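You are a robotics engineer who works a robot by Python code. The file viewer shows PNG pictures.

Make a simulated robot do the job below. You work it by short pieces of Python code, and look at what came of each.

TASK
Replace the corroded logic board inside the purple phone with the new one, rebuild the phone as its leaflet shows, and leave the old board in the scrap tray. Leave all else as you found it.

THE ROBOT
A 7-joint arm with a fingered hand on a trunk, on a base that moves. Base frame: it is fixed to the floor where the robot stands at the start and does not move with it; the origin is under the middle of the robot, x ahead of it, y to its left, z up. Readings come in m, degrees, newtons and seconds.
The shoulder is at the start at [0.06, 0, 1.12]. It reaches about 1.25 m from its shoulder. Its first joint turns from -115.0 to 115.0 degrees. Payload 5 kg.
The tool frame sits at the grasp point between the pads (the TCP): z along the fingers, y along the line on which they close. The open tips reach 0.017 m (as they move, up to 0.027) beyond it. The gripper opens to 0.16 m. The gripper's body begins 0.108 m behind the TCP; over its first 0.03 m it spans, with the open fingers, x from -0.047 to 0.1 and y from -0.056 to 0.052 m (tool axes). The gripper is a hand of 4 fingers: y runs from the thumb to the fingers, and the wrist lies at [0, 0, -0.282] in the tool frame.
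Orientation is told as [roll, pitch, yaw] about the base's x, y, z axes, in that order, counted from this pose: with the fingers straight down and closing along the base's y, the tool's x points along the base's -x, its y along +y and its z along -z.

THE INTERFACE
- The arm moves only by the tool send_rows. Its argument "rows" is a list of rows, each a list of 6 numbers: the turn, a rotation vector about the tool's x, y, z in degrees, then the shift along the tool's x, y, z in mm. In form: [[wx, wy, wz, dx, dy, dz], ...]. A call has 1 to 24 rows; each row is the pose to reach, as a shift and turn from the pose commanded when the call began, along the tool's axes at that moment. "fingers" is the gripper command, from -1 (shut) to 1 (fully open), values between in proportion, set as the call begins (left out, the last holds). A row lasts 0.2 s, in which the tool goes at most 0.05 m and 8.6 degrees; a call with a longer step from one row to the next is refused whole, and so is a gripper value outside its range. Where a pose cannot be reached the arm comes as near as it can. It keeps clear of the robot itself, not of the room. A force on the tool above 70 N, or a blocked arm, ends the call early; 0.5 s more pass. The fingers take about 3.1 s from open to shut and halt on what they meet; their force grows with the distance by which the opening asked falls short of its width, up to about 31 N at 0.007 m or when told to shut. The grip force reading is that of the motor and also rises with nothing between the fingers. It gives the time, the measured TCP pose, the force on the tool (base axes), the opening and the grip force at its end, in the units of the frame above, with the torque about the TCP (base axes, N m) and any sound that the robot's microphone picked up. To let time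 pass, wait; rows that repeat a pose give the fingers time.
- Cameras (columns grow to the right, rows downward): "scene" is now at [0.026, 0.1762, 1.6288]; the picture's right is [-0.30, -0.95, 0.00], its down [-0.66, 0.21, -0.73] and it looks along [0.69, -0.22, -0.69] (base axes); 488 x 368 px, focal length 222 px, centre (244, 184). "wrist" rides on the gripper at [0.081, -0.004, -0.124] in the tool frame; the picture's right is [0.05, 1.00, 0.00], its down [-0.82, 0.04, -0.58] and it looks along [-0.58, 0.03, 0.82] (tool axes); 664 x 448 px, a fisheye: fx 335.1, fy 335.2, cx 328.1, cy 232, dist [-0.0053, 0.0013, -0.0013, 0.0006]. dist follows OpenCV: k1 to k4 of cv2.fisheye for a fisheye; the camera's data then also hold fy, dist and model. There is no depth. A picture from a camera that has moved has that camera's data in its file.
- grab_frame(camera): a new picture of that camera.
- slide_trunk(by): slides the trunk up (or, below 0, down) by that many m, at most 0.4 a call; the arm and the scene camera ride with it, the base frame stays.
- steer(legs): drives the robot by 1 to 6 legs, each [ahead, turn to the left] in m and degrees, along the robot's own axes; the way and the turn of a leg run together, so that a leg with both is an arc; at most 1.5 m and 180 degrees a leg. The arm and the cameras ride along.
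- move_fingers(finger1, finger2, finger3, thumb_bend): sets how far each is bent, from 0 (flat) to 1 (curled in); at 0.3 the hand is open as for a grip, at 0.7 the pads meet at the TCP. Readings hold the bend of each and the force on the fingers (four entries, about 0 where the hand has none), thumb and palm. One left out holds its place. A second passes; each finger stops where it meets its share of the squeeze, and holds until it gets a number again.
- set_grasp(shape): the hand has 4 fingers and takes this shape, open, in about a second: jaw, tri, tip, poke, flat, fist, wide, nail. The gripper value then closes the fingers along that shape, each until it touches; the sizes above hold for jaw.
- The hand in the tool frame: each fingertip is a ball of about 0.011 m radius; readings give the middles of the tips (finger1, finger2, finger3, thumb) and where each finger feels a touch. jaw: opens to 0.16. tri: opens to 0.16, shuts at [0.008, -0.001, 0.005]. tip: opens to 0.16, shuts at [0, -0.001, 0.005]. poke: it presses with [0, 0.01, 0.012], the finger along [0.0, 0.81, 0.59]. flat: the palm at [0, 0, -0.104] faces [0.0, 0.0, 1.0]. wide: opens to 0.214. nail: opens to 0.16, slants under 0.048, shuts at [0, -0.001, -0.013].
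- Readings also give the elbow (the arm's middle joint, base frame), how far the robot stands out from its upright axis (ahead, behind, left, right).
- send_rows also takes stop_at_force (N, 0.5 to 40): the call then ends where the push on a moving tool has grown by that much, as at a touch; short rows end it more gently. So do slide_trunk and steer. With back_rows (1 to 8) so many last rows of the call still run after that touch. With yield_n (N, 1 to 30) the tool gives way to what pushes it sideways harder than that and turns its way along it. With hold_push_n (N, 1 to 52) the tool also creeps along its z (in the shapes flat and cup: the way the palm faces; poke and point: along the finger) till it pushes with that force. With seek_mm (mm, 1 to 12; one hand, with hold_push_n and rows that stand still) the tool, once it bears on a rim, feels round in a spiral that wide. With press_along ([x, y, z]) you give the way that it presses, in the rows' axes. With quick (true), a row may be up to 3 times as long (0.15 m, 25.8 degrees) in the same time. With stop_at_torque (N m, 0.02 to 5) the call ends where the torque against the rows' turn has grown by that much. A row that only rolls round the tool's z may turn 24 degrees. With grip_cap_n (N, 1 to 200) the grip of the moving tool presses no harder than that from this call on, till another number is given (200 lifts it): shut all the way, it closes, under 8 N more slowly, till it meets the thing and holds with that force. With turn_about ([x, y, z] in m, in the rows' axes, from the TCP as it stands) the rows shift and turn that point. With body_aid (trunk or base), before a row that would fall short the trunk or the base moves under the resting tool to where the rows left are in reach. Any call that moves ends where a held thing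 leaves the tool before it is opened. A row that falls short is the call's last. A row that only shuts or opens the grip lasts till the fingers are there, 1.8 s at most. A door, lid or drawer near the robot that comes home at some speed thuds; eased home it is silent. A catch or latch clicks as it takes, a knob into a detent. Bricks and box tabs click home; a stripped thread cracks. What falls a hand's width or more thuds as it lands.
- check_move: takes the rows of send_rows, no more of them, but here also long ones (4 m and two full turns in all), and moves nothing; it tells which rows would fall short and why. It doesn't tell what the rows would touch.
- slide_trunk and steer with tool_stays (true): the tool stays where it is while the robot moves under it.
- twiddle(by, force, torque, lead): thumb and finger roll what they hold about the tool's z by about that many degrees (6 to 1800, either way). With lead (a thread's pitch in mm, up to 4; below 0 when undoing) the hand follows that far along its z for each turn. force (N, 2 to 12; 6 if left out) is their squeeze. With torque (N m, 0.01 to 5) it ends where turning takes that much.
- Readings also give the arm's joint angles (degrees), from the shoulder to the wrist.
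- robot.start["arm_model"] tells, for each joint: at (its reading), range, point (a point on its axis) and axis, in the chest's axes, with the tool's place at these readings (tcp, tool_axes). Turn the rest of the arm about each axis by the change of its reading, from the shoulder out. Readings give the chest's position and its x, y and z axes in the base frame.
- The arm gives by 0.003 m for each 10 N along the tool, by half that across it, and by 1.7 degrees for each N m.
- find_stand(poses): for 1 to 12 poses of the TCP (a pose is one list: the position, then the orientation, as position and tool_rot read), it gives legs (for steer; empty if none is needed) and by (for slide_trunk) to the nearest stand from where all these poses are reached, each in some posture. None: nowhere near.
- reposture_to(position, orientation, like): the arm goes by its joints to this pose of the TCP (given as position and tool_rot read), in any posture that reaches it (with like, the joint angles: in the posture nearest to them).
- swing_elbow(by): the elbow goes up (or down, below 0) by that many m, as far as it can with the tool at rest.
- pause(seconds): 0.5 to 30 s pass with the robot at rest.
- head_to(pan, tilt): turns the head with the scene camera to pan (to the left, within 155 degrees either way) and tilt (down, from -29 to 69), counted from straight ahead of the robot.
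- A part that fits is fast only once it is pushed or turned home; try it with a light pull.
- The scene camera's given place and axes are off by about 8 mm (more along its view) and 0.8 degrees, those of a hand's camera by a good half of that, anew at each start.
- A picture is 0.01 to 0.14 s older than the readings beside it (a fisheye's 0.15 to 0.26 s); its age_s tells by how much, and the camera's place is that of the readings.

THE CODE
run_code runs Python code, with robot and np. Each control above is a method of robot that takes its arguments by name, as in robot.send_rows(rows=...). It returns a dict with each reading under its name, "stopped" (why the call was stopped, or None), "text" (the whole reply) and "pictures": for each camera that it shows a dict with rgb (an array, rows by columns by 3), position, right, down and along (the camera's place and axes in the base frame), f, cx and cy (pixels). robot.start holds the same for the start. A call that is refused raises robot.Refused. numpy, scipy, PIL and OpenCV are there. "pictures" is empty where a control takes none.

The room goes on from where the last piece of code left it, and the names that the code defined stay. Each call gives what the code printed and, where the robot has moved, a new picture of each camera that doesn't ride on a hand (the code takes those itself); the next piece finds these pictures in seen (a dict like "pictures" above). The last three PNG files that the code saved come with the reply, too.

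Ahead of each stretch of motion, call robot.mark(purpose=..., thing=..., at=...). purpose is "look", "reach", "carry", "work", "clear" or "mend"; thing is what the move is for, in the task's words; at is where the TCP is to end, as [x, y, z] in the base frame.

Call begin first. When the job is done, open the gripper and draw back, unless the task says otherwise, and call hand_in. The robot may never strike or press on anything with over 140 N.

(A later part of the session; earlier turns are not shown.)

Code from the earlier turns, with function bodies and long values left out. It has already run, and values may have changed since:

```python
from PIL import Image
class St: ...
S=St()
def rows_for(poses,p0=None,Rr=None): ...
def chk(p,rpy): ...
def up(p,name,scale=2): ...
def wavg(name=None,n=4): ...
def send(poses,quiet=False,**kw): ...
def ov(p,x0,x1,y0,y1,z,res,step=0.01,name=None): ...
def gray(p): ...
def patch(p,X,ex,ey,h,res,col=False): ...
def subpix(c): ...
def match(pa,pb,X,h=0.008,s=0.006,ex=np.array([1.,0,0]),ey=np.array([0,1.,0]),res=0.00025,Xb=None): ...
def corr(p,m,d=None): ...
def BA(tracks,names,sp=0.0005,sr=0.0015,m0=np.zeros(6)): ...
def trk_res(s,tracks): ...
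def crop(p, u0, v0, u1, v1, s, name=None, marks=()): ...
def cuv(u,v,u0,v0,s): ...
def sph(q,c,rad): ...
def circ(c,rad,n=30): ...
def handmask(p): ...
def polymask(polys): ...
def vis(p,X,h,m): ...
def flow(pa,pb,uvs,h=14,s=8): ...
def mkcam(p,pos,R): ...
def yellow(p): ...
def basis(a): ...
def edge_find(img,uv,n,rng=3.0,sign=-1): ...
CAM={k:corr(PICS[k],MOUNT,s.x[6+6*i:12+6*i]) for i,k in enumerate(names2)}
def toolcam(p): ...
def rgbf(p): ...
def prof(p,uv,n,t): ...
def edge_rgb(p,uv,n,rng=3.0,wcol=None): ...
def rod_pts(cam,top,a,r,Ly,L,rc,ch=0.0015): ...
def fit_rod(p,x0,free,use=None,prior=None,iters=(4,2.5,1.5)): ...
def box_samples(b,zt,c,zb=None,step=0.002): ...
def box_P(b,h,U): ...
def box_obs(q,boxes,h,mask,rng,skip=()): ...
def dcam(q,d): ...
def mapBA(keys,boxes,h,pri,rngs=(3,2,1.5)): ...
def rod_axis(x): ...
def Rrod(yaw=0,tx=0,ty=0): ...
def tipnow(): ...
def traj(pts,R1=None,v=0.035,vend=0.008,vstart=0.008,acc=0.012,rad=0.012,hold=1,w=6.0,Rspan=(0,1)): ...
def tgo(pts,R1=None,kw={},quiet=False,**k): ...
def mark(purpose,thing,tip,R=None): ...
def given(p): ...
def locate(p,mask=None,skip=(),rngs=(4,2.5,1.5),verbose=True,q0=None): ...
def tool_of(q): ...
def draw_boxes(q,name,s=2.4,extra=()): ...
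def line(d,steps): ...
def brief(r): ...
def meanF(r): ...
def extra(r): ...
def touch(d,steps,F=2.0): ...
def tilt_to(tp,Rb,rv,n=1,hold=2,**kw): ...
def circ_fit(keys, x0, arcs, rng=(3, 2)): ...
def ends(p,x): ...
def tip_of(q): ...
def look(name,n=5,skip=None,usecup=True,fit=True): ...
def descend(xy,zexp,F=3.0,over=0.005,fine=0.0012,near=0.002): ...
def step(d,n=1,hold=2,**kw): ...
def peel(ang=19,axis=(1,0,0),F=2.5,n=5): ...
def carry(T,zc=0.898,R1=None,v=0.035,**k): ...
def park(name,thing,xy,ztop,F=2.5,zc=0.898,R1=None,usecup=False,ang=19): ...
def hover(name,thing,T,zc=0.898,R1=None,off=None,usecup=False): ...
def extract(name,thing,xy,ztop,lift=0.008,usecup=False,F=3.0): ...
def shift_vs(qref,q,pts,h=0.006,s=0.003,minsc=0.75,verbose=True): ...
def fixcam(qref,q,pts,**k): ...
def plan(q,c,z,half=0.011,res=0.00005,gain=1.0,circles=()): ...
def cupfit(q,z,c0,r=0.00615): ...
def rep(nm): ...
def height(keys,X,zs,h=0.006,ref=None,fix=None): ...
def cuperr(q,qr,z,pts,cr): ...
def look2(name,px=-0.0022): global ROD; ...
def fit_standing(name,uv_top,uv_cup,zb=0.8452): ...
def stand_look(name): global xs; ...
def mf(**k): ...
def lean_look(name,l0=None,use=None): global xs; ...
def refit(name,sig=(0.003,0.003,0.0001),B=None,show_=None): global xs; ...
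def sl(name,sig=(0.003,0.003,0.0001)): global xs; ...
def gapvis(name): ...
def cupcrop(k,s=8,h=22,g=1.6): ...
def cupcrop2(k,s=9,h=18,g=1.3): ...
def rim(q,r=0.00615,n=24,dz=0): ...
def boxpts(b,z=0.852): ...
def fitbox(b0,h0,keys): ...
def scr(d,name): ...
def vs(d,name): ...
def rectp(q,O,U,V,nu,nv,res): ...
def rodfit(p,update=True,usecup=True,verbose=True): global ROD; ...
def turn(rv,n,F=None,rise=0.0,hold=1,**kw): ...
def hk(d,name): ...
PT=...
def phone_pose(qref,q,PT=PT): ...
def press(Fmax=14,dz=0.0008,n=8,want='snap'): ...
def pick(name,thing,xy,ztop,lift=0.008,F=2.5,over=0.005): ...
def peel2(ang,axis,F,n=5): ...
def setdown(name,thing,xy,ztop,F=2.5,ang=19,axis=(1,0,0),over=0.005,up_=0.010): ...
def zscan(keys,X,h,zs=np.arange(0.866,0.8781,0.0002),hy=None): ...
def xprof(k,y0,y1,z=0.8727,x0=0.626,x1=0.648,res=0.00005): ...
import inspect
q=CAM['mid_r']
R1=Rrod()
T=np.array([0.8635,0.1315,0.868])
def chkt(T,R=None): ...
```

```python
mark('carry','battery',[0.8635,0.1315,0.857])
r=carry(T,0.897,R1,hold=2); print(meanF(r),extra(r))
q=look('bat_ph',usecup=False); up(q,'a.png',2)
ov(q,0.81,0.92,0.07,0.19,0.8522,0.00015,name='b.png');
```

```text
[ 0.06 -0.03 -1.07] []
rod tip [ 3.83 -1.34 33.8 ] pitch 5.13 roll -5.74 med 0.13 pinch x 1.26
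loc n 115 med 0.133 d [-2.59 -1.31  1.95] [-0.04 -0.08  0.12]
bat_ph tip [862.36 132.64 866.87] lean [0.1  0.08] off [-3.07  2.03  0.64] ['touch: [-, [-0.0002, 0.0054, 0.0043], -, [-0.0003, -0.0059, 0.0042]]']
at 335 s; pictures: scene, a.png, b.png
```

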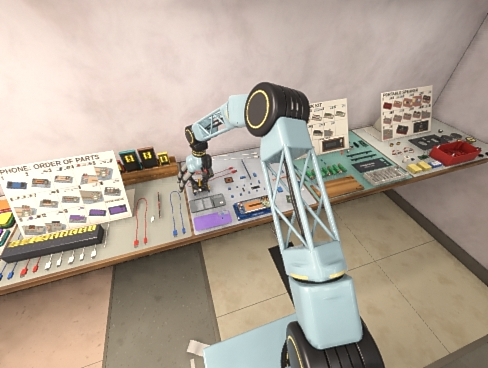

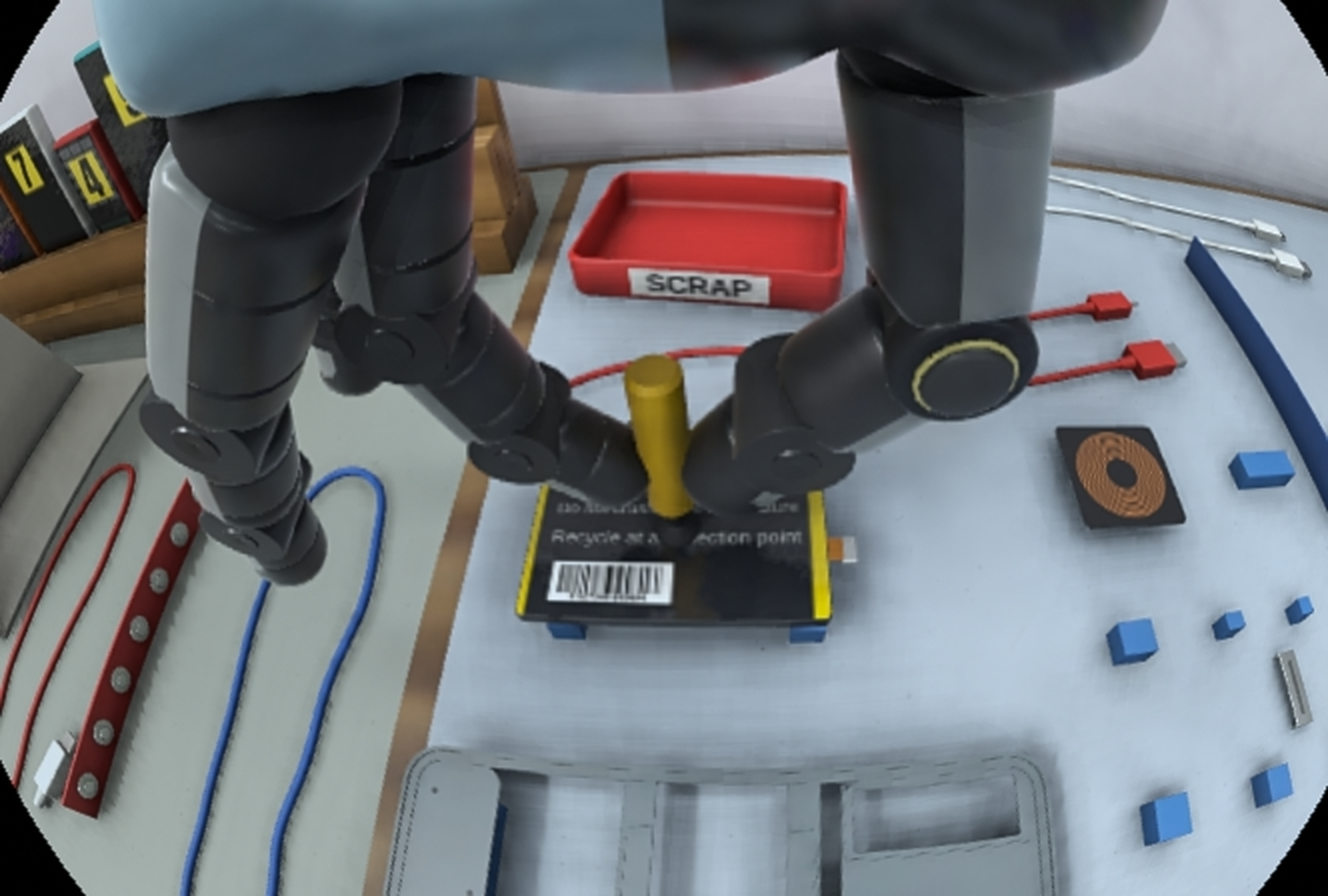

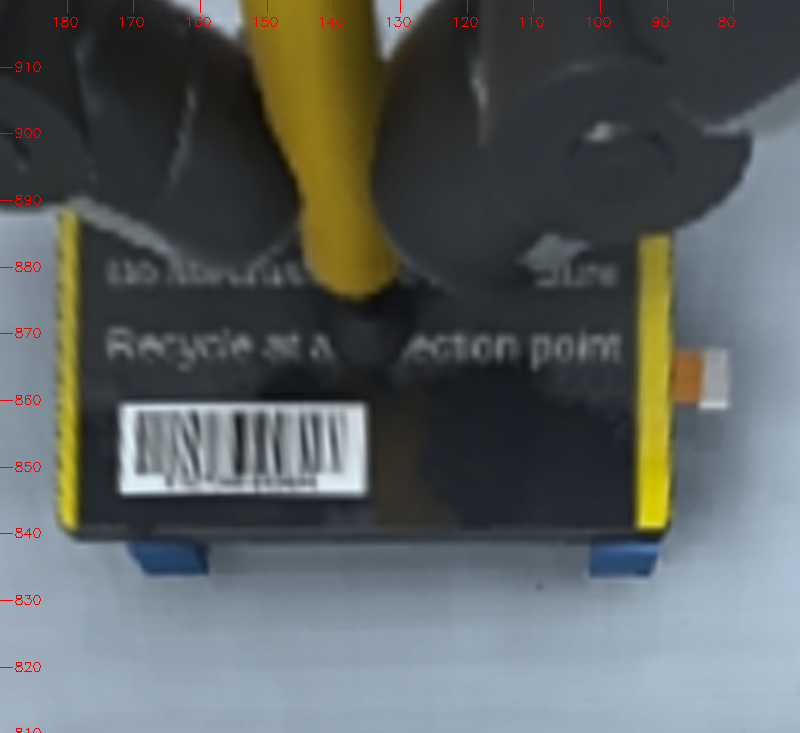

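```python
setdown('bat','battery',(0.8632,0.1318),0.857,F=2.5)
up(CAM['bat_r'],'b.png',2)
```

```text
descend: stopped in row 6:  of 8 tip [866.3 129.8 855. ] F [-1.0, -0.1, 0.9] 31.0 []
rod tip [ 3.84 -1.16 33.77] pitch 5.45 roll -6.10 med 0.10 pinch x 1.10
loc n 111 med 0.178 d [-2.27 -1.69  1.21] [-0.01 -0.12  0.15]
bat_p tip [863.76 131.21 856.54] lean [-0.07 -0.19] off [-2.5   1.27  1.46] ['touch: [-, [-0.0005, 0.007, 0.0049], -, [0.0002, -0.0063, 0.0036]]']
peel: tip [866.4 130.  856.6] F [0.2, 0.3, 5.0] Tq [0.06, 0.0, 0.0] grip 31.1 []
tip [866.4 130.  867.6] F [-0.38 -0.31 -0.7 ] Tq [-0.01, 0.02, -0.03] grip 30.7 []
rod tip [ 3.78 -2.12 33.79] pitch 5.56 roll -8.68 med 0.09 pinch x 0.99
loc n 20 med 0.109 d [-1.47 -0.31 -0.79] [-0.01  0.02 -0.01]
bat_r tip [865.21 130.95 863.53] lean [-0.26 15.89] off [-1.22  1.85 -3.63] ['touch: [-, [-0.0004, 0.0073, 0.0047], -, [-0.0001, -0.0064, 0.004]]']
at 339 s; pictures: scene, a.png, b.png
```

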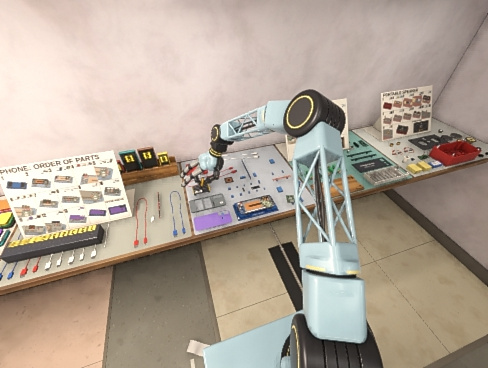

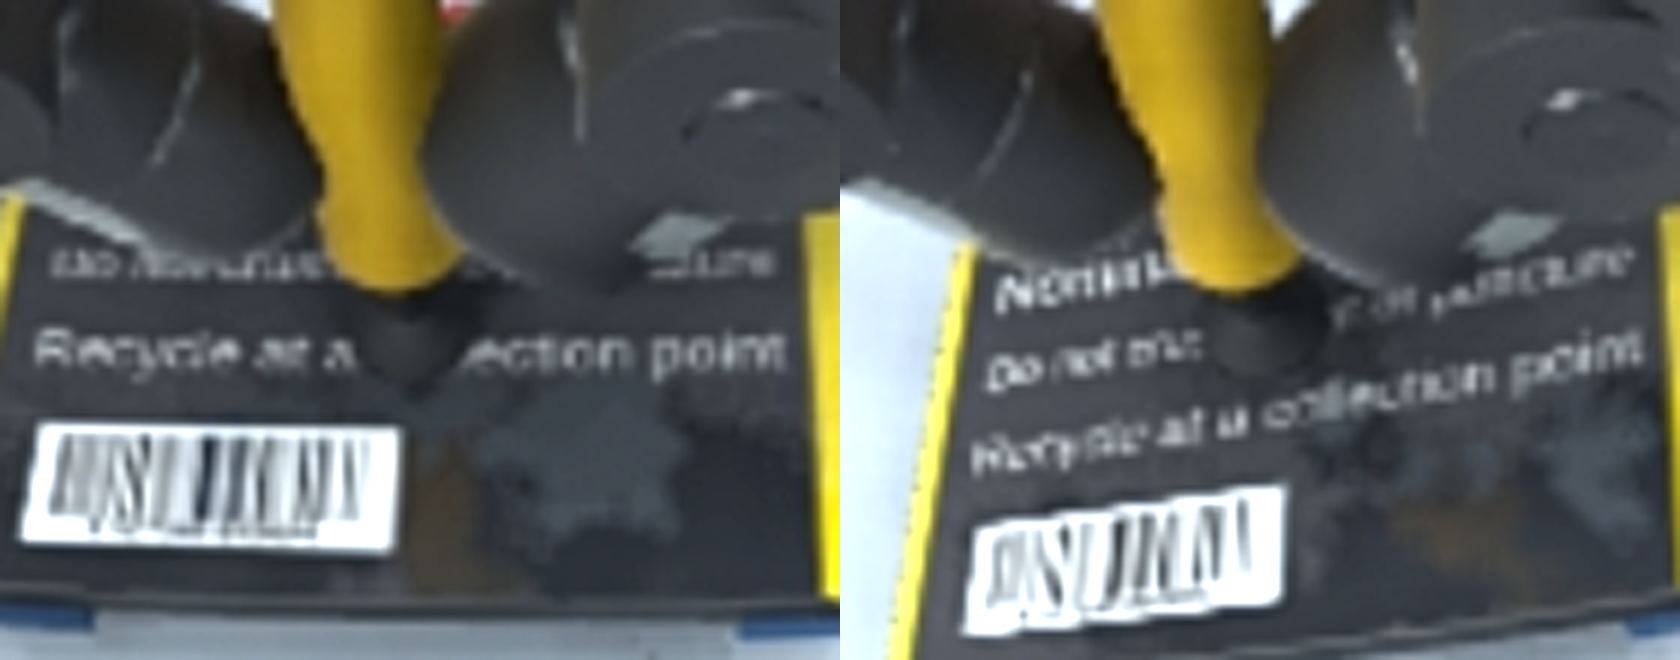

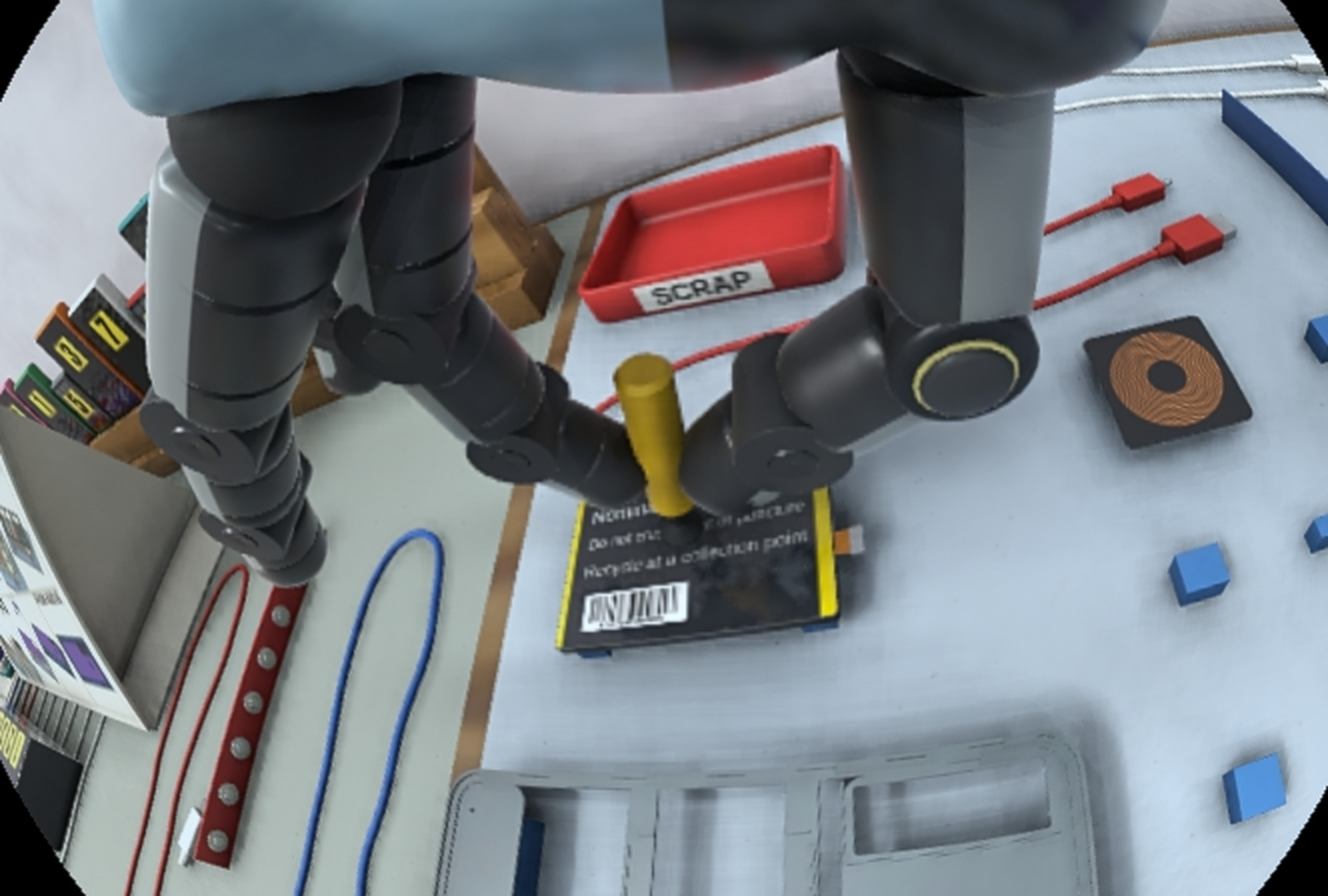

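```python
R1=Rrod()
q=hover('coax_h2','coax cable',[0.6390,-0.074,0.883],zc=0.895,R1=R1,off=(-0.0007,0.0012,0.001))
up(q,'a.png',2)
ov(q,0.62,0.71,-0.175,0.0,0.8733,0.00012,name='b.png');
```

```text
rod tip [ 3.61 -2.33 33.77] pitch 5.47 roll -8.75 med 0.12 pinch x 0.86
loc n 252 med 0.152 d [-1.56 -2.97  0.76] [-0.01 -0.29  0.41]
coax_h2 tip [637.27 -74.03 882.6 ] lean [0.2  0.02] off [-2.59  1.38  0.6 ] ['touch: [-, [0.0002, 0.0075, 0.0044], -, [-0.0006, -0.0065, 0.0042]]']
at 342 s; pictures: scene, a.png, b.png
```

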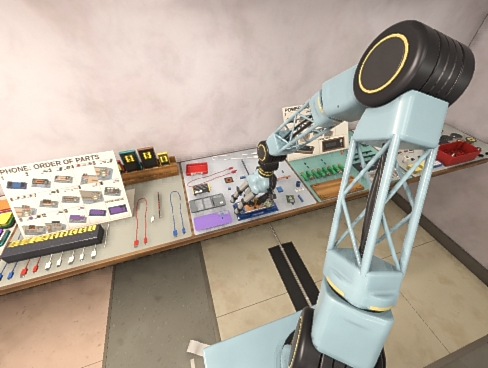

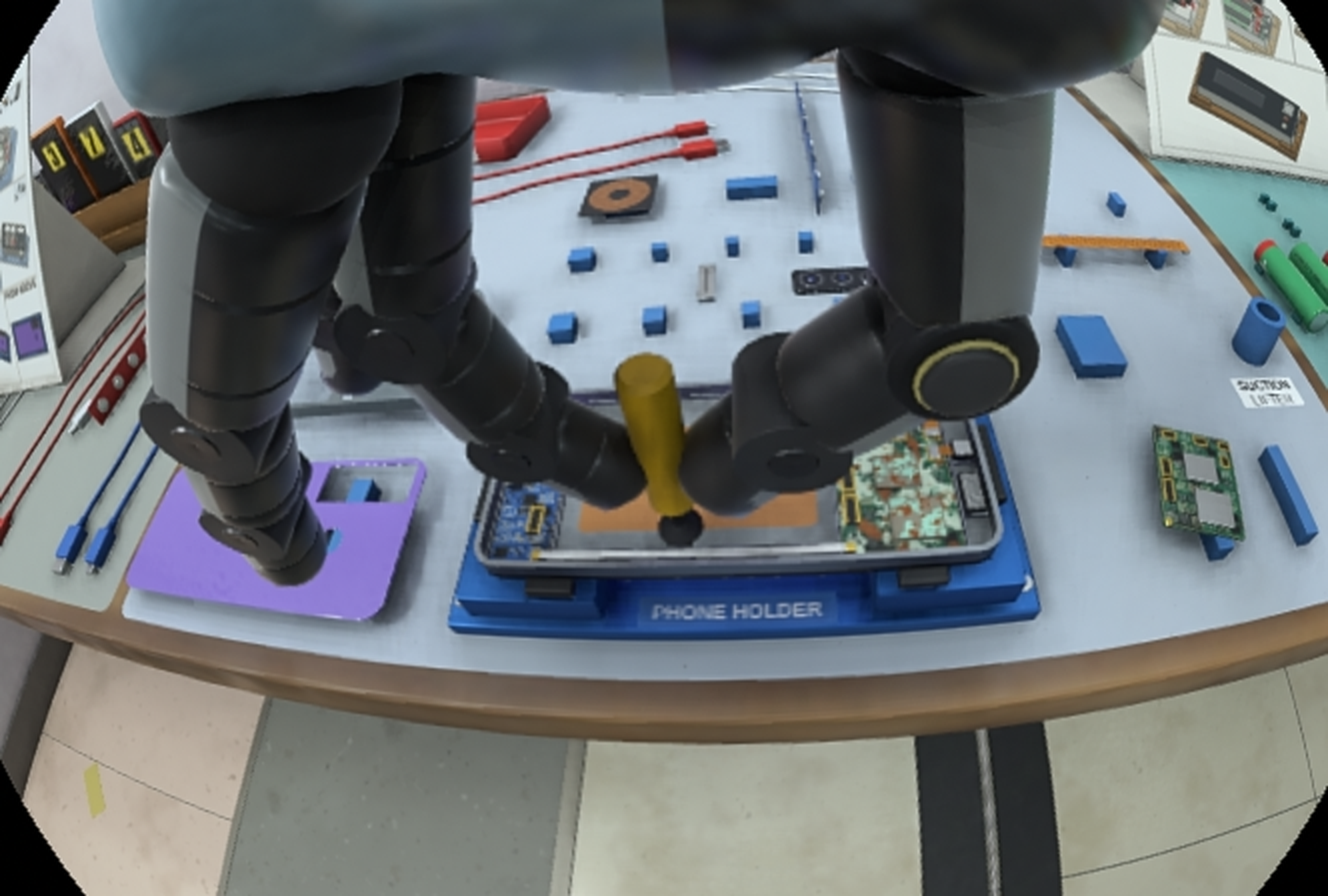

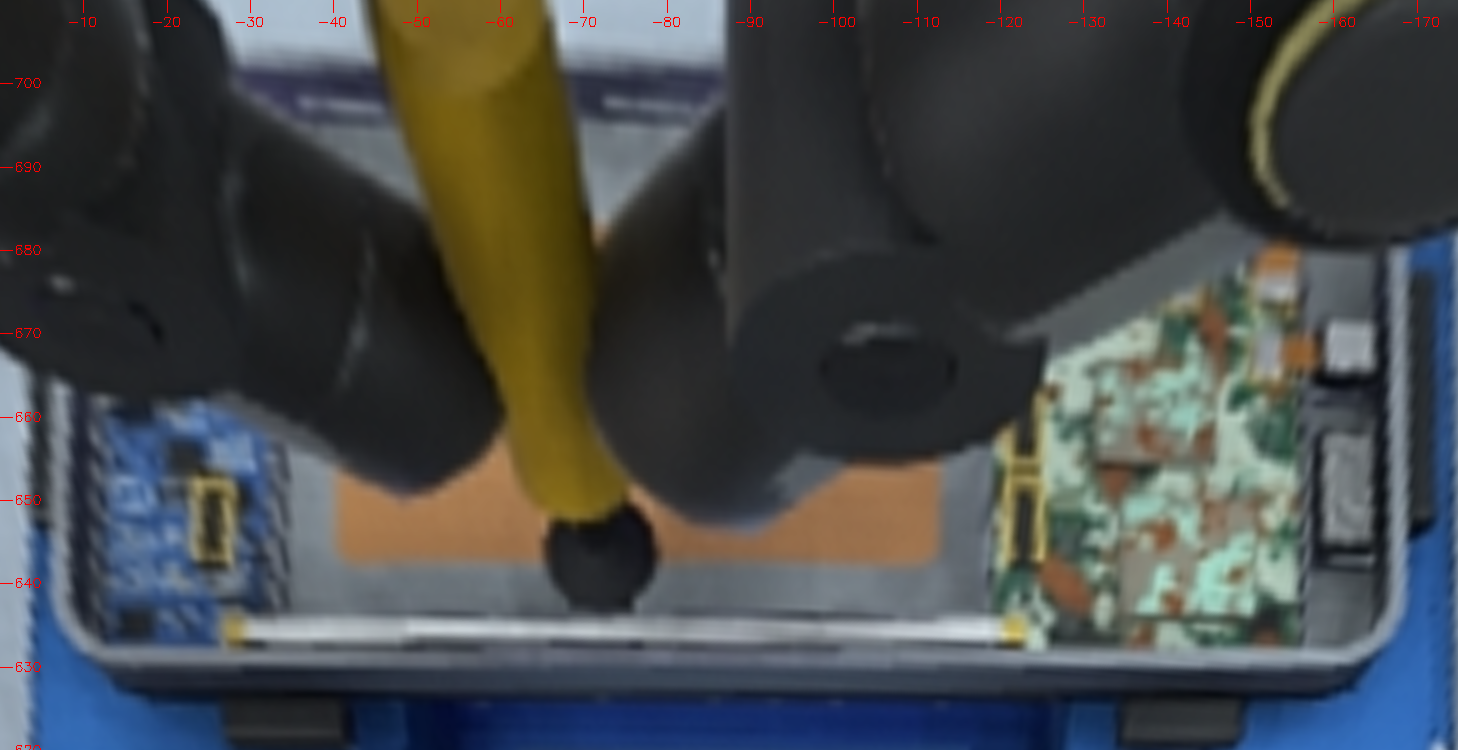

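```python
print(PT)
ims=[]
for k in ['e1','coax_h','bat_h','bat_o','coax_h2','flex_ph']:
    q=CAM[k]; print(k,np.round(q['position'],4))
    a=ov(q,0.626,0.644,-0.135,-0.105,0.8736,0.00005,step=0.005); b=ov(q,0.626,0.644,-0.045,-0.015,0.8736,0.00005,step=0.005)
    ims.append(np.hstack([b,a]))
Image.fromarray(np.vstack(ims[:3])).save('a.png'); Image.fromarray(np.vstack(ims[3:])).save('b.png')
```

```text
[(0.69, -0.05, 0.8727, 0.008), (0.69, -0.082, 0.8727, 0.007), (0.665, -0.05, 0.8727, 0.008), (0.665, -0.088, 0.8727, 0.008), (0.6465, -0.149, 0.8756, 0.009), (0.6606, -0.1605, 0.8756, 0.003), (0.6368, -0.121, 0.8756, 0.003), (0.6925, -0.014, 0.8756, 0.003), (0.6667, -0.028, 0.8756, 0.003), (0.65, -0.035, 0.873, 0.005)]
e1 [ 0.5876 -0.1474  1.0619]
coax_h [ 0.536  -0.0955  1.0395]
bat_h [ 0.5708 -0.096   1.0393]
bat_o [ 0.5679 -0.0983  1.0428]
coax_h2 [ 0.5363 -0.101   1.0395]
flex_ph [ 0.7144 -0.3097  1.0204]
at 342 s; pictures: a.png, b.png
```

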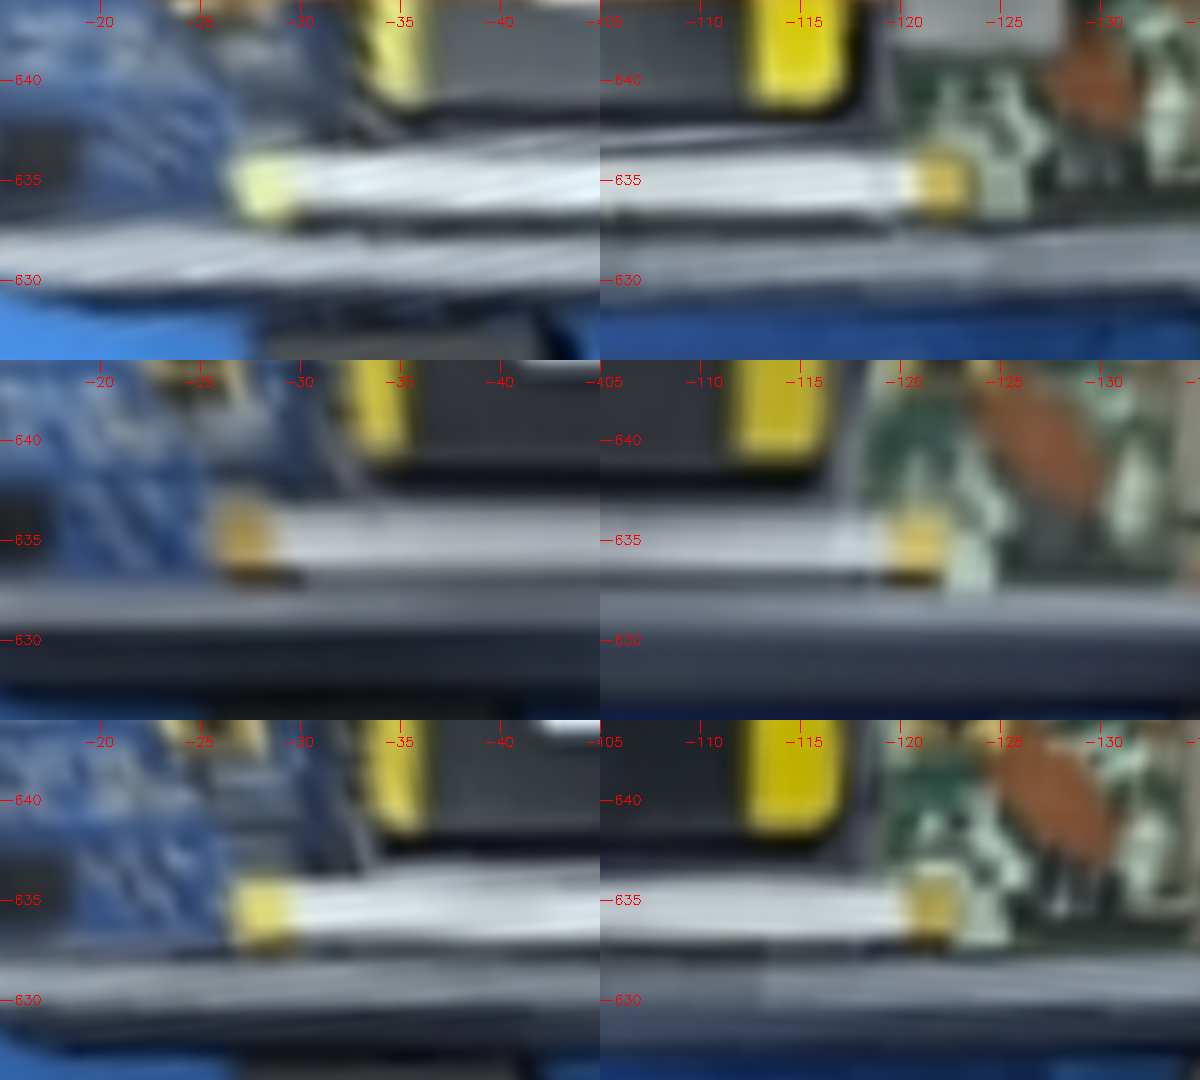

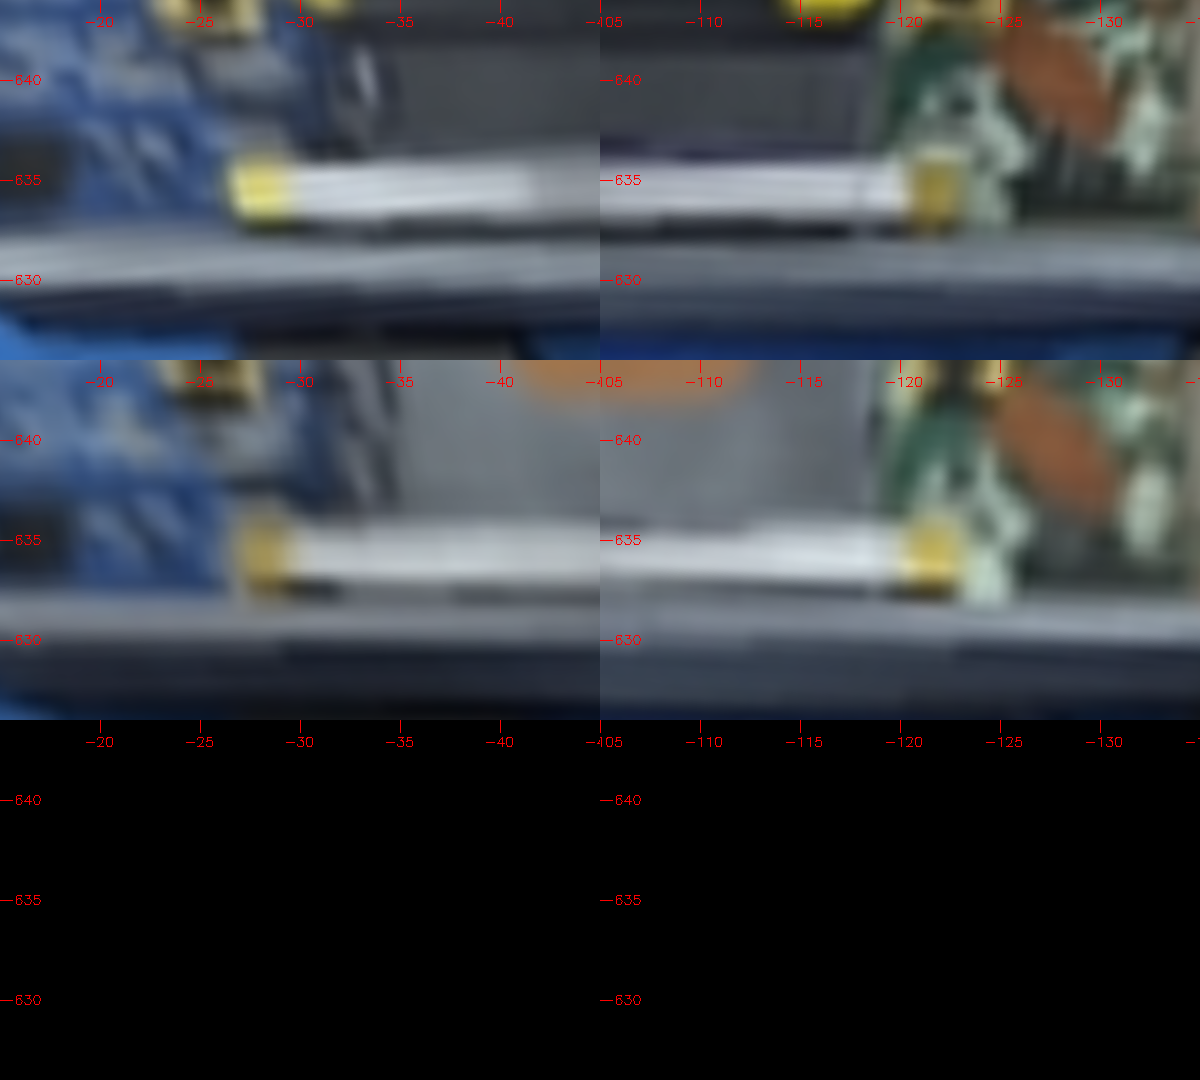

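```python
r=pick('coax2','coax cable',(0.6392,-0.075),0.8727,lift=0.008,F=3.0)
q=CAM['coax2_c']
ov(q,0.622,0.66,-0.13,-0.02,0.8736,0.0001,name='b.png');
```

```text
descend: stopped in row 7:  of 8 tip [641.8 -76.4 869.2] F [-0.3, -0.1, 1.7] 31.2 []
rod tip [ 3.86 -2.3  33.76] pitch 5.96 roll -8.59 med 0.19 pinch x 0.86
loc n 246 med 0.172 d [-0.   -2.95  0.95] [-0.02 -0.24  0.35]
coax2_c tip [640.68 -74.61 871.31] lean [-0.37  0.14] off [-0.87  1.74  2.15] ['touch: [-, [-0.0003, 0.0077, 0.0046], -, [0.0002, -0.0064, 0.0047]]']
lift F [ 0.3  0.3 -0.6] []
rod tip [ 3.5  -2.46 33.77] pitch 5.22 roll -8.58 med 0.20 pinch x 0.87
loc n 247 med 0.149 d [-0.27 -2.68  0.41] [-0.03 -0.2   0.29]
coax2_o tip [641.14 -75.53 879.11] lean [0.4  0.11] off [-0.77  0.98  1.94] ['touch: [-, [-0.0004, 0.0073, 0.0048], -, [0.0002, -0.0061, 0.0039]]']
at 346 s; pictures: scene, a.png, b.png
```

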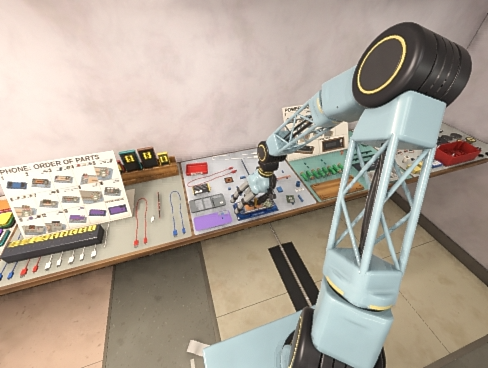

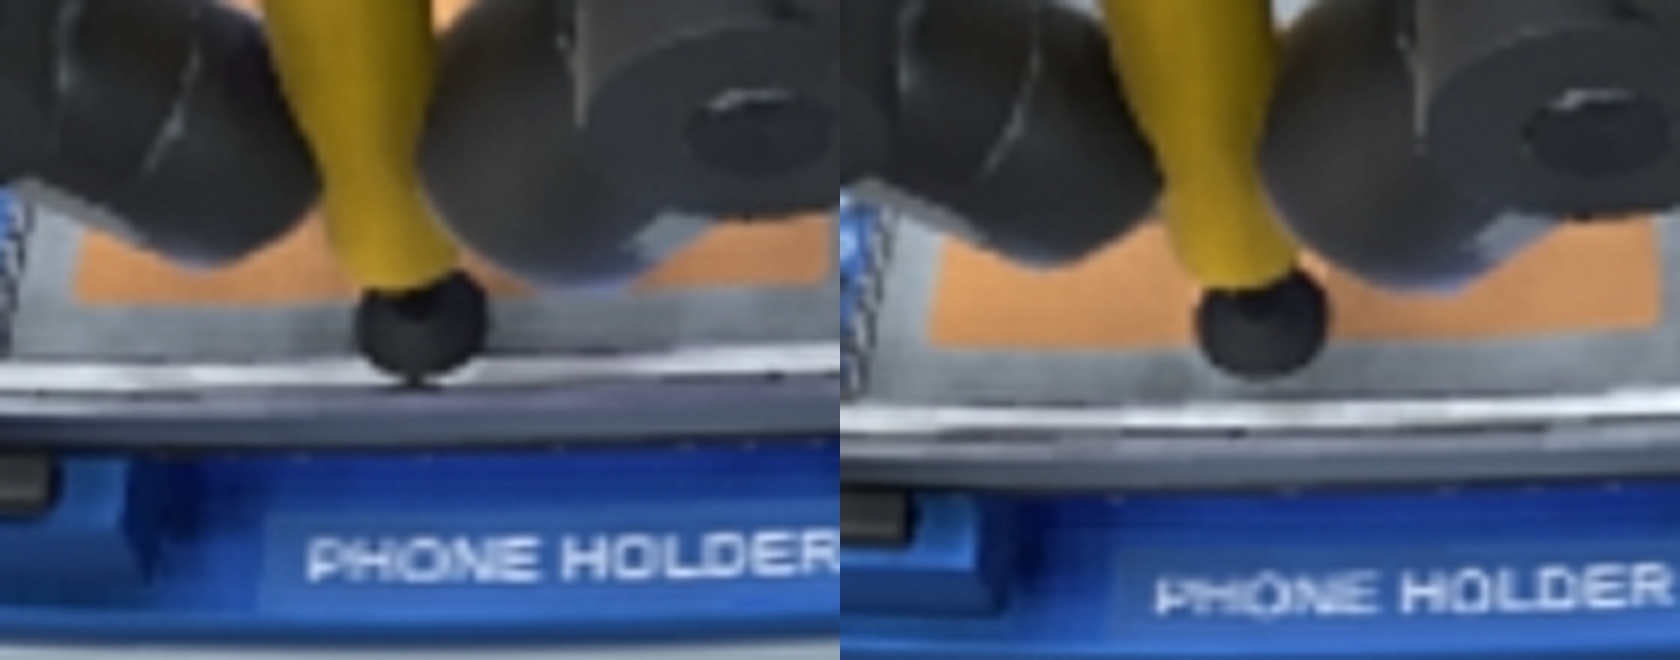

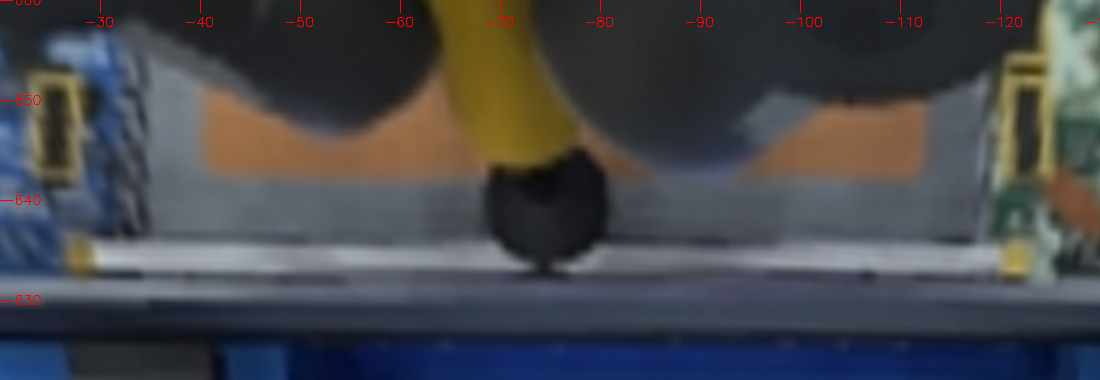

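```python
for k in ['coax_h','coax_c','coax_o','coax2_c','flex_c','bat_c','brk_c','sens_c']:
    q=CAM[k]; print(k,np.round(q['tipw']*1000,2),np.round(np.degrees(q['axw'][:2]),1))
for pose,kw,r in S.log[-26:]:
    print(r.get('clock'),kw,r['position'],r['tool_rot'],r['force'],r['ft_torque'],str(r['stopped'])[:16],[e for e in r['text'].split('\n') if 'heard' in e])
ims=[]
for k in ['coax_c','coax2_c']:
    q=CAM[k]; ims.append(ov(q,0.624,0.652,-0.10,-0.05,0.8725,0.00005,step=0.005))
Image.fromarray(np.vstack(ims)).save('a.png')
```

```text
coax_h [635.88 -74.88 880.95] [0.3 0.1]
coax_c [636.46 -73.57 872.95] [-6.9  0.1]
coax_o [636.23 -74.29 880.15] [-5.9  0.2]
coax2_c [640.68 -74.61 871.31] [-0.4  0.1]
flex_c [649.63 -74.64 873.14] [-0.   0.3]
bat_c [667.47 -75.9  872.47] [-0.4  0.3]
brk_c [ 652.92 -122.99  873.89] [-1.   0.4]
sens_c [ 662.92 -131.27  876.84] [-0.9 -0.2]
301.9 {'hold_push_n': 6.0} [0.8129, -0.0719, 0.8799] [5.1, 13.9, -0.2] [1.5, -1.3, 7.3] [0.01, 0.03, 0.0] None []
303.0 {} [0.8129, -0.0723, 0.8882] [5.1, 13.9, -0.2] [0.3, -0.3, -0.3] [0.03, -0.02, 0.02] None []
305.3 {} [0.6515, -0.0721, 0.9119] [5.7, -5.3, -0.4] [0.0, 0.2, -0.7] [-0.01, 0.02, 0.0] None []
306.9 {'stop_at_force': 2.5} [0.65, -0.0751, 0.906] [5.7, -5.3, -0.4] [-0.6, -0.4, 1.6] [-0.02, -0.01, 0.02] stopped in row 6 []
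308.6 {} [0.6503, -0.0741, 0.9126] [5.7, -5.3, -0.4] [-0.4, 0.0, 0.2] [-0.03, 0.0, -0.03] None ['heard: pop']
311.5 {} [0.8155, -0.2929, 0.8939] [5.7, -5.3, -0.4] [-0.1, 0.0, 0.0] [0.02, 0.01, 0.03] None []
313.3 {'stop_at_force': 2.0} [0.8146, -0.2953, 0.8879] [5.7, -5.3, -0.4] [-0.4, -0.1, 1.1] [0.03, -0.04, 0.0] stopped in row 6 []
314.8 {'hold_push_n': 3.5} [0.8136, -0.3048, 0.8874] [24.9, -5.0, -2.2] [0.0, -0.3, 4.3] [0.0, 0.0, -0.02] None []
315.9 {} [0.8143, -0.3058, 0.8954] [24.9, -5.0, -2.2] [-0.3, -0.1, 0.0] [0.01, 0.03, 0.0] None []
318.8 {} [0.6368, -0.0755, 0.9142] [6.2, -5.3, -0.2] [-0.1, 0.5, -0.5] [0.0, -0.01, -0.02] None []
320.6 {'stop_at_force': 3.0} [0.6367, -0.0747, 0.9058] [6.2, -5.1, -0.3] [-0.3, 0.4, 0.2] [0.0, -0.02, 0.0] stopped in row 6 []
322.2 {} [0.6362, -0.0748, 0.9146] [6.2, -5.1, -0.3] [-0.5, -0.6, 0.3] [0.02, 0.02, 0.0] None []
323.0 {} [0.6423, -0.0732, 0.91] [6.3, 1.2, -0.2] [0.1, 0.2, -0.2] [-0.02, 0.04, 0.0] None []
324.8 {'stop_at_force': 5.0} [0.6407, -0.0741, 0.9054] [6.2, 1.0, -0.3] [-0.7, 0.2, 1.6] [-0.02, -0.03, 0.02] stopped in row 7 []
325.4 {} [0.6407, -0.0741, 0.9051] [6.1, 1.0, -0.3] [-0.2, -0.1, 4.8] [0.02, -0.01, 0.0] None []
327.1 {} [0.641, -0.0738, 0.9118] [6.2, 1.0, -0.3] [0.3, 0.6, 0.8] [0.01, 0.0, 0.01] None []
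328.4 {} [0.6708, -0.0727, 0.9134] [6.3, -4.8, -0.2] [0.7, -0.4, -0.6] [-0.01, 0.0, -0.02] None []
330.0 {'stop_at_force': 3.0} [0.669, -0.0765, 0.9055] [6.3, -4.9, -0.2] [0.4, 0.5, 0.3] [0.02, -0.04, -0.04] stopped in row 6 []
331.7 {} [0.6686, -0.0766, 0.9168] [6.3, -4.9, -0.2] [-0.4, -0.4, -0.8] [-0.03, 0.03, 0.0] None ['heard: pop']
334.6 {} [0.8659, 0.1327, 0.899] [5.9, -5.1, -0.2] [-0.4, -0.1, -0.2] [0.0, -0.03, 0.02] None []
336.4 {'stop_at_force': 2.0} [0.8675, 0.1321, 0.889] [5.9, -5.1, -0.2] [-1.0, -0.1, 0.9] [-0.01, 0.03, -0.01] stopped in row 6 []
338.0 {'hold_push_n': 2.5} [0.8674, 0.1191, 0.889] [24.7, -5.0, -1.9] [0.2, 0.3, 5.0] [0.06, 0.0, 0.0] None []
339.1 {} [0.8678, 0.1186, 0.8968] [24.7, -4.9, -1.9] [0.1, -1.2, 0.7] [-0.01, 0.02, -0.03] None []
342.4 {} [0.6388, -0.0747, 0.9161] [8.7, -5.3, -0.6] [0.7, -0.2, 0.2] [0.02, 0.01, 0.0] None []
344.4 {'stop_at_force': 3.0} [0.6418, -0.075, 0.9031] [8.7, -5.3, -0.6] [-0.3, -0.1, 1.7] [0.02, 0.04, 0.01] stopped in row 7 []
346.0 {} [0.6415, -0.0767, 0.9128] [8.6, -5.3, -0.5] [-0.1, -0.8, 0.4] [0.0, -0.01, -0.02] None []
at 346 s; pictures: a.png
```

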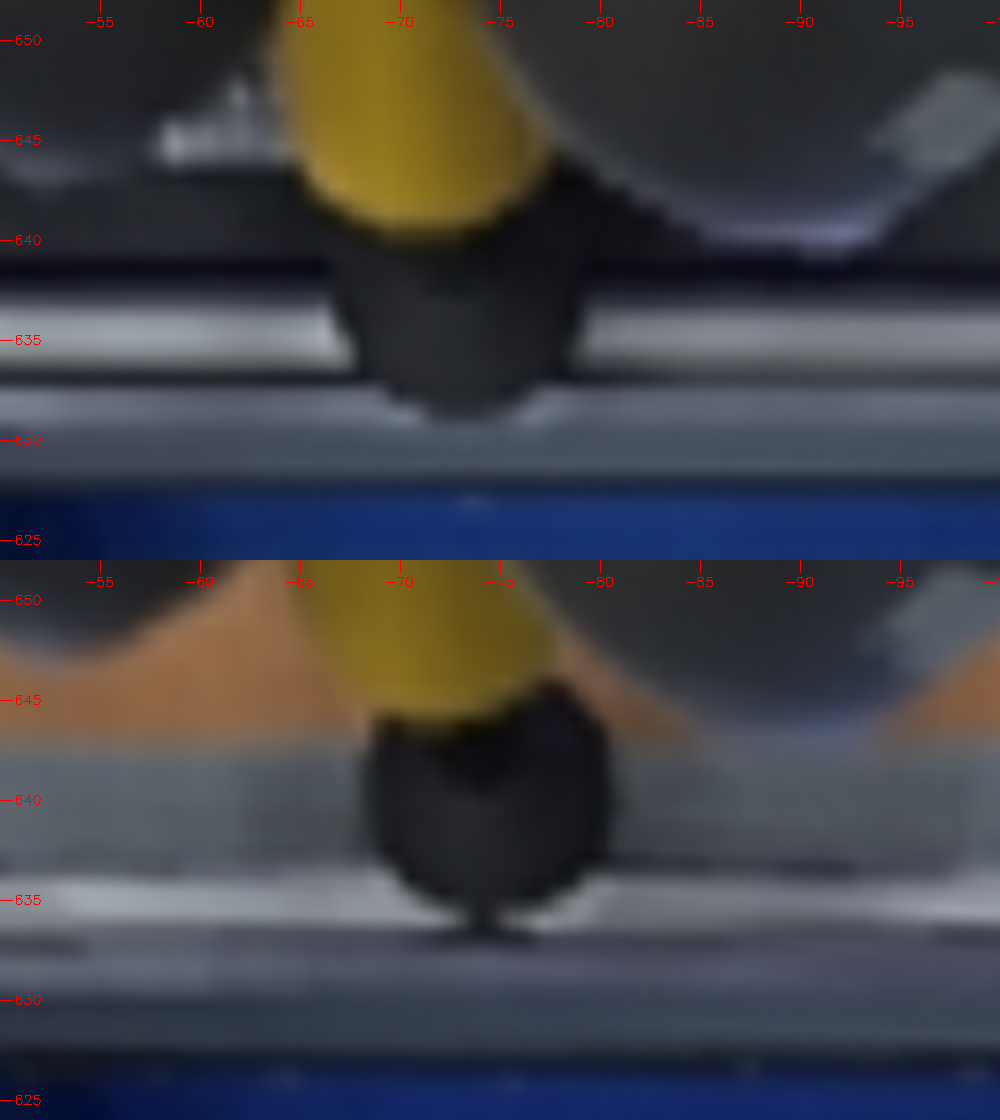

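```python
mark('work','coax cable',[0.638,-0.075,0.8713])
t0=tipnow(); print(t0)
pts=[[0.6412,-0.0764,0.874],[0.6408,-0.0764,0.8715],[0.6405,-0.0764,0.8703],[0.6405,-0.0764,0.8701]]
r=send([(np.array(t)-S.R@S.tip,S.R) for t in pts],quiet=True); print(r['position'],r['force'])
ps_=line([-0.005,0,0],[1]*8)
r=send(ps_,stop_at_force=1.3,quiet=True); print(r['stopped'],r['position'],r['force'],r['ft_torque'],tipnow())
q=look('coax3_w',usecup=False)
ov(q,0.624,0.652,-0.10,-0.05,0.8720,0.00005,step=0.005,name='a.png');
```

```text
[ 0.6419 -0.0765  0.8772]
[0.6403, -0.075, 0.9027] [0.3, -0.6, 0.0]
stopped in row 6: the force on the tool changed by as much as was asked; the commanded pose now lies on the row's line, as far along as the tool got [0.6382, -0.0749, 0.9054] [1.2, -0.5, 0.0] [-0.01, -0.01, 0.0] [ 0.638  -0.0723  0.8715]
rod tip [ 2.98 -2.04 33.76] pitch 3.96 roll -7.99 med 0.19 pinch x 0.99
loc n 254 med 0.163 d [-0.77 -1.35  0.49] [-0.01 -0.16  0.16]
coax3_w tip [638.29 -74.35 872.56] lean [1.6  0.72] off [-0.18 -2.48  0.98] ['touch: [-, [-0.0003, 0.0077, 0.0051], -, [0.0, -0.0058, 0.0032]]']
at 349 s; pictures: scene, a.png
```

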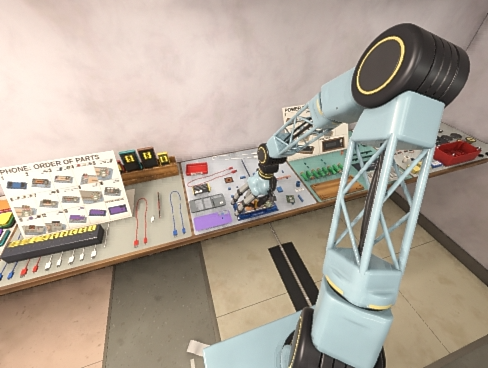

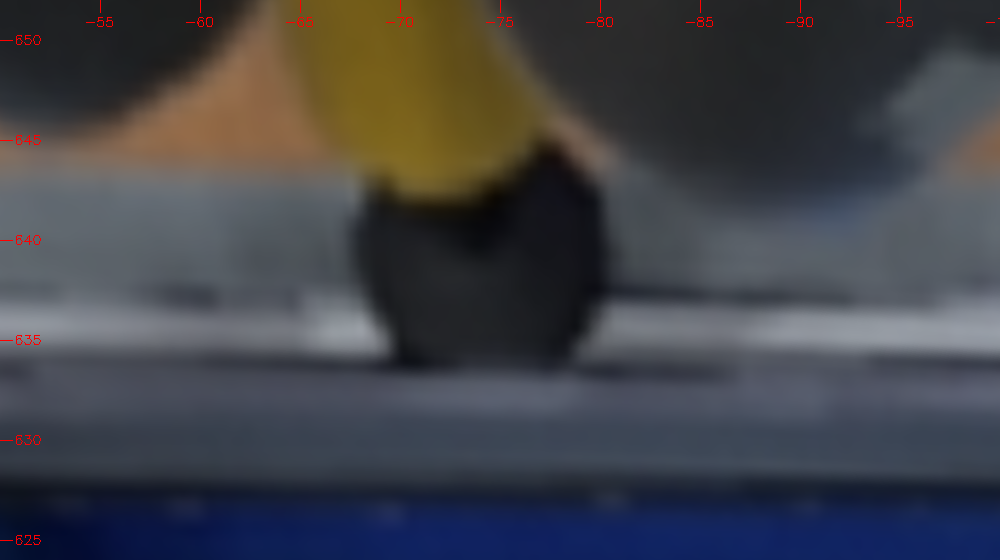

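```python
ps_=line([0.0003,0,-0.0045],[1]*6)
r=send(ps_,stop_at_force=4.5,quiet=True); print(r['stopped'],r['position'],r['force'],r['ft_torque'],tipnow(),extra(r)[:-1])
q=look('coax3_c',usecup=False)
a=ov(q,0.624,0.652,-0.10,-0.05,0.8720,0.00005,step=0.005)
ps_=line([0.0005,0,0.008],[1,1,1,1,1.5,2]); r=send(ps_+[ps_[-1]]*2,quiet=True); print('lift F',np.round(meanF(r),1),extra(r))
q=look('coax3_o',usecup=False)
Image.fromarray(a).save('a.png'); crop(q,200,200,480,330,5,name='b.png');
```

```text
stopped in row 5: the force on the tool changed by as much as was asked; the commanded pose now lies on the row's line, as far along as the tool got [0.638, -0.0743, 0.9035] [0.2, 0.7, 2.0] [-0.02, -0.04, 0.0] [ 0.6383 -0.0713  0.8697] []
rod tip [ 3.26 -2.18 33.77] pitch 4.66 roll -8.30 med 0.09 pinch x 0.92
loc n 254 med 0.168 d [-0.74 -3.39  0.1 ] [-0.04 -0.17  0.29]
coax3_c tip [638.19 -74.73 871.32] lean [0.98 0.38] off [ 0.19 -3.34  1.69] ['touch: [-, [-0.0007, 0.0066, 0.0052], -, [0.0003, -0.0062, 0.004]]']
lift F [ 0.2  0.6 -0.2] []
rod tip [ 3.61 -2.11 33.74] pitch 5.01 roll -7.46 med 0.12 pinch x 1.09
loc n 253 med 0.162 d [ 0.38 -1.74  0.79] [-0.13 -0.25  0.21]
coax3_o tip [638.   -74.22 879.64] lean [0.58 1.18] off [-0.15 -2.89  2.01] ['touch: [-, [0.0001, 0.0072, 0.0053], -, [0.001, -0.0057, 0.0044]]']
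at 352 s; pictures: scene, a.png, b.png
```

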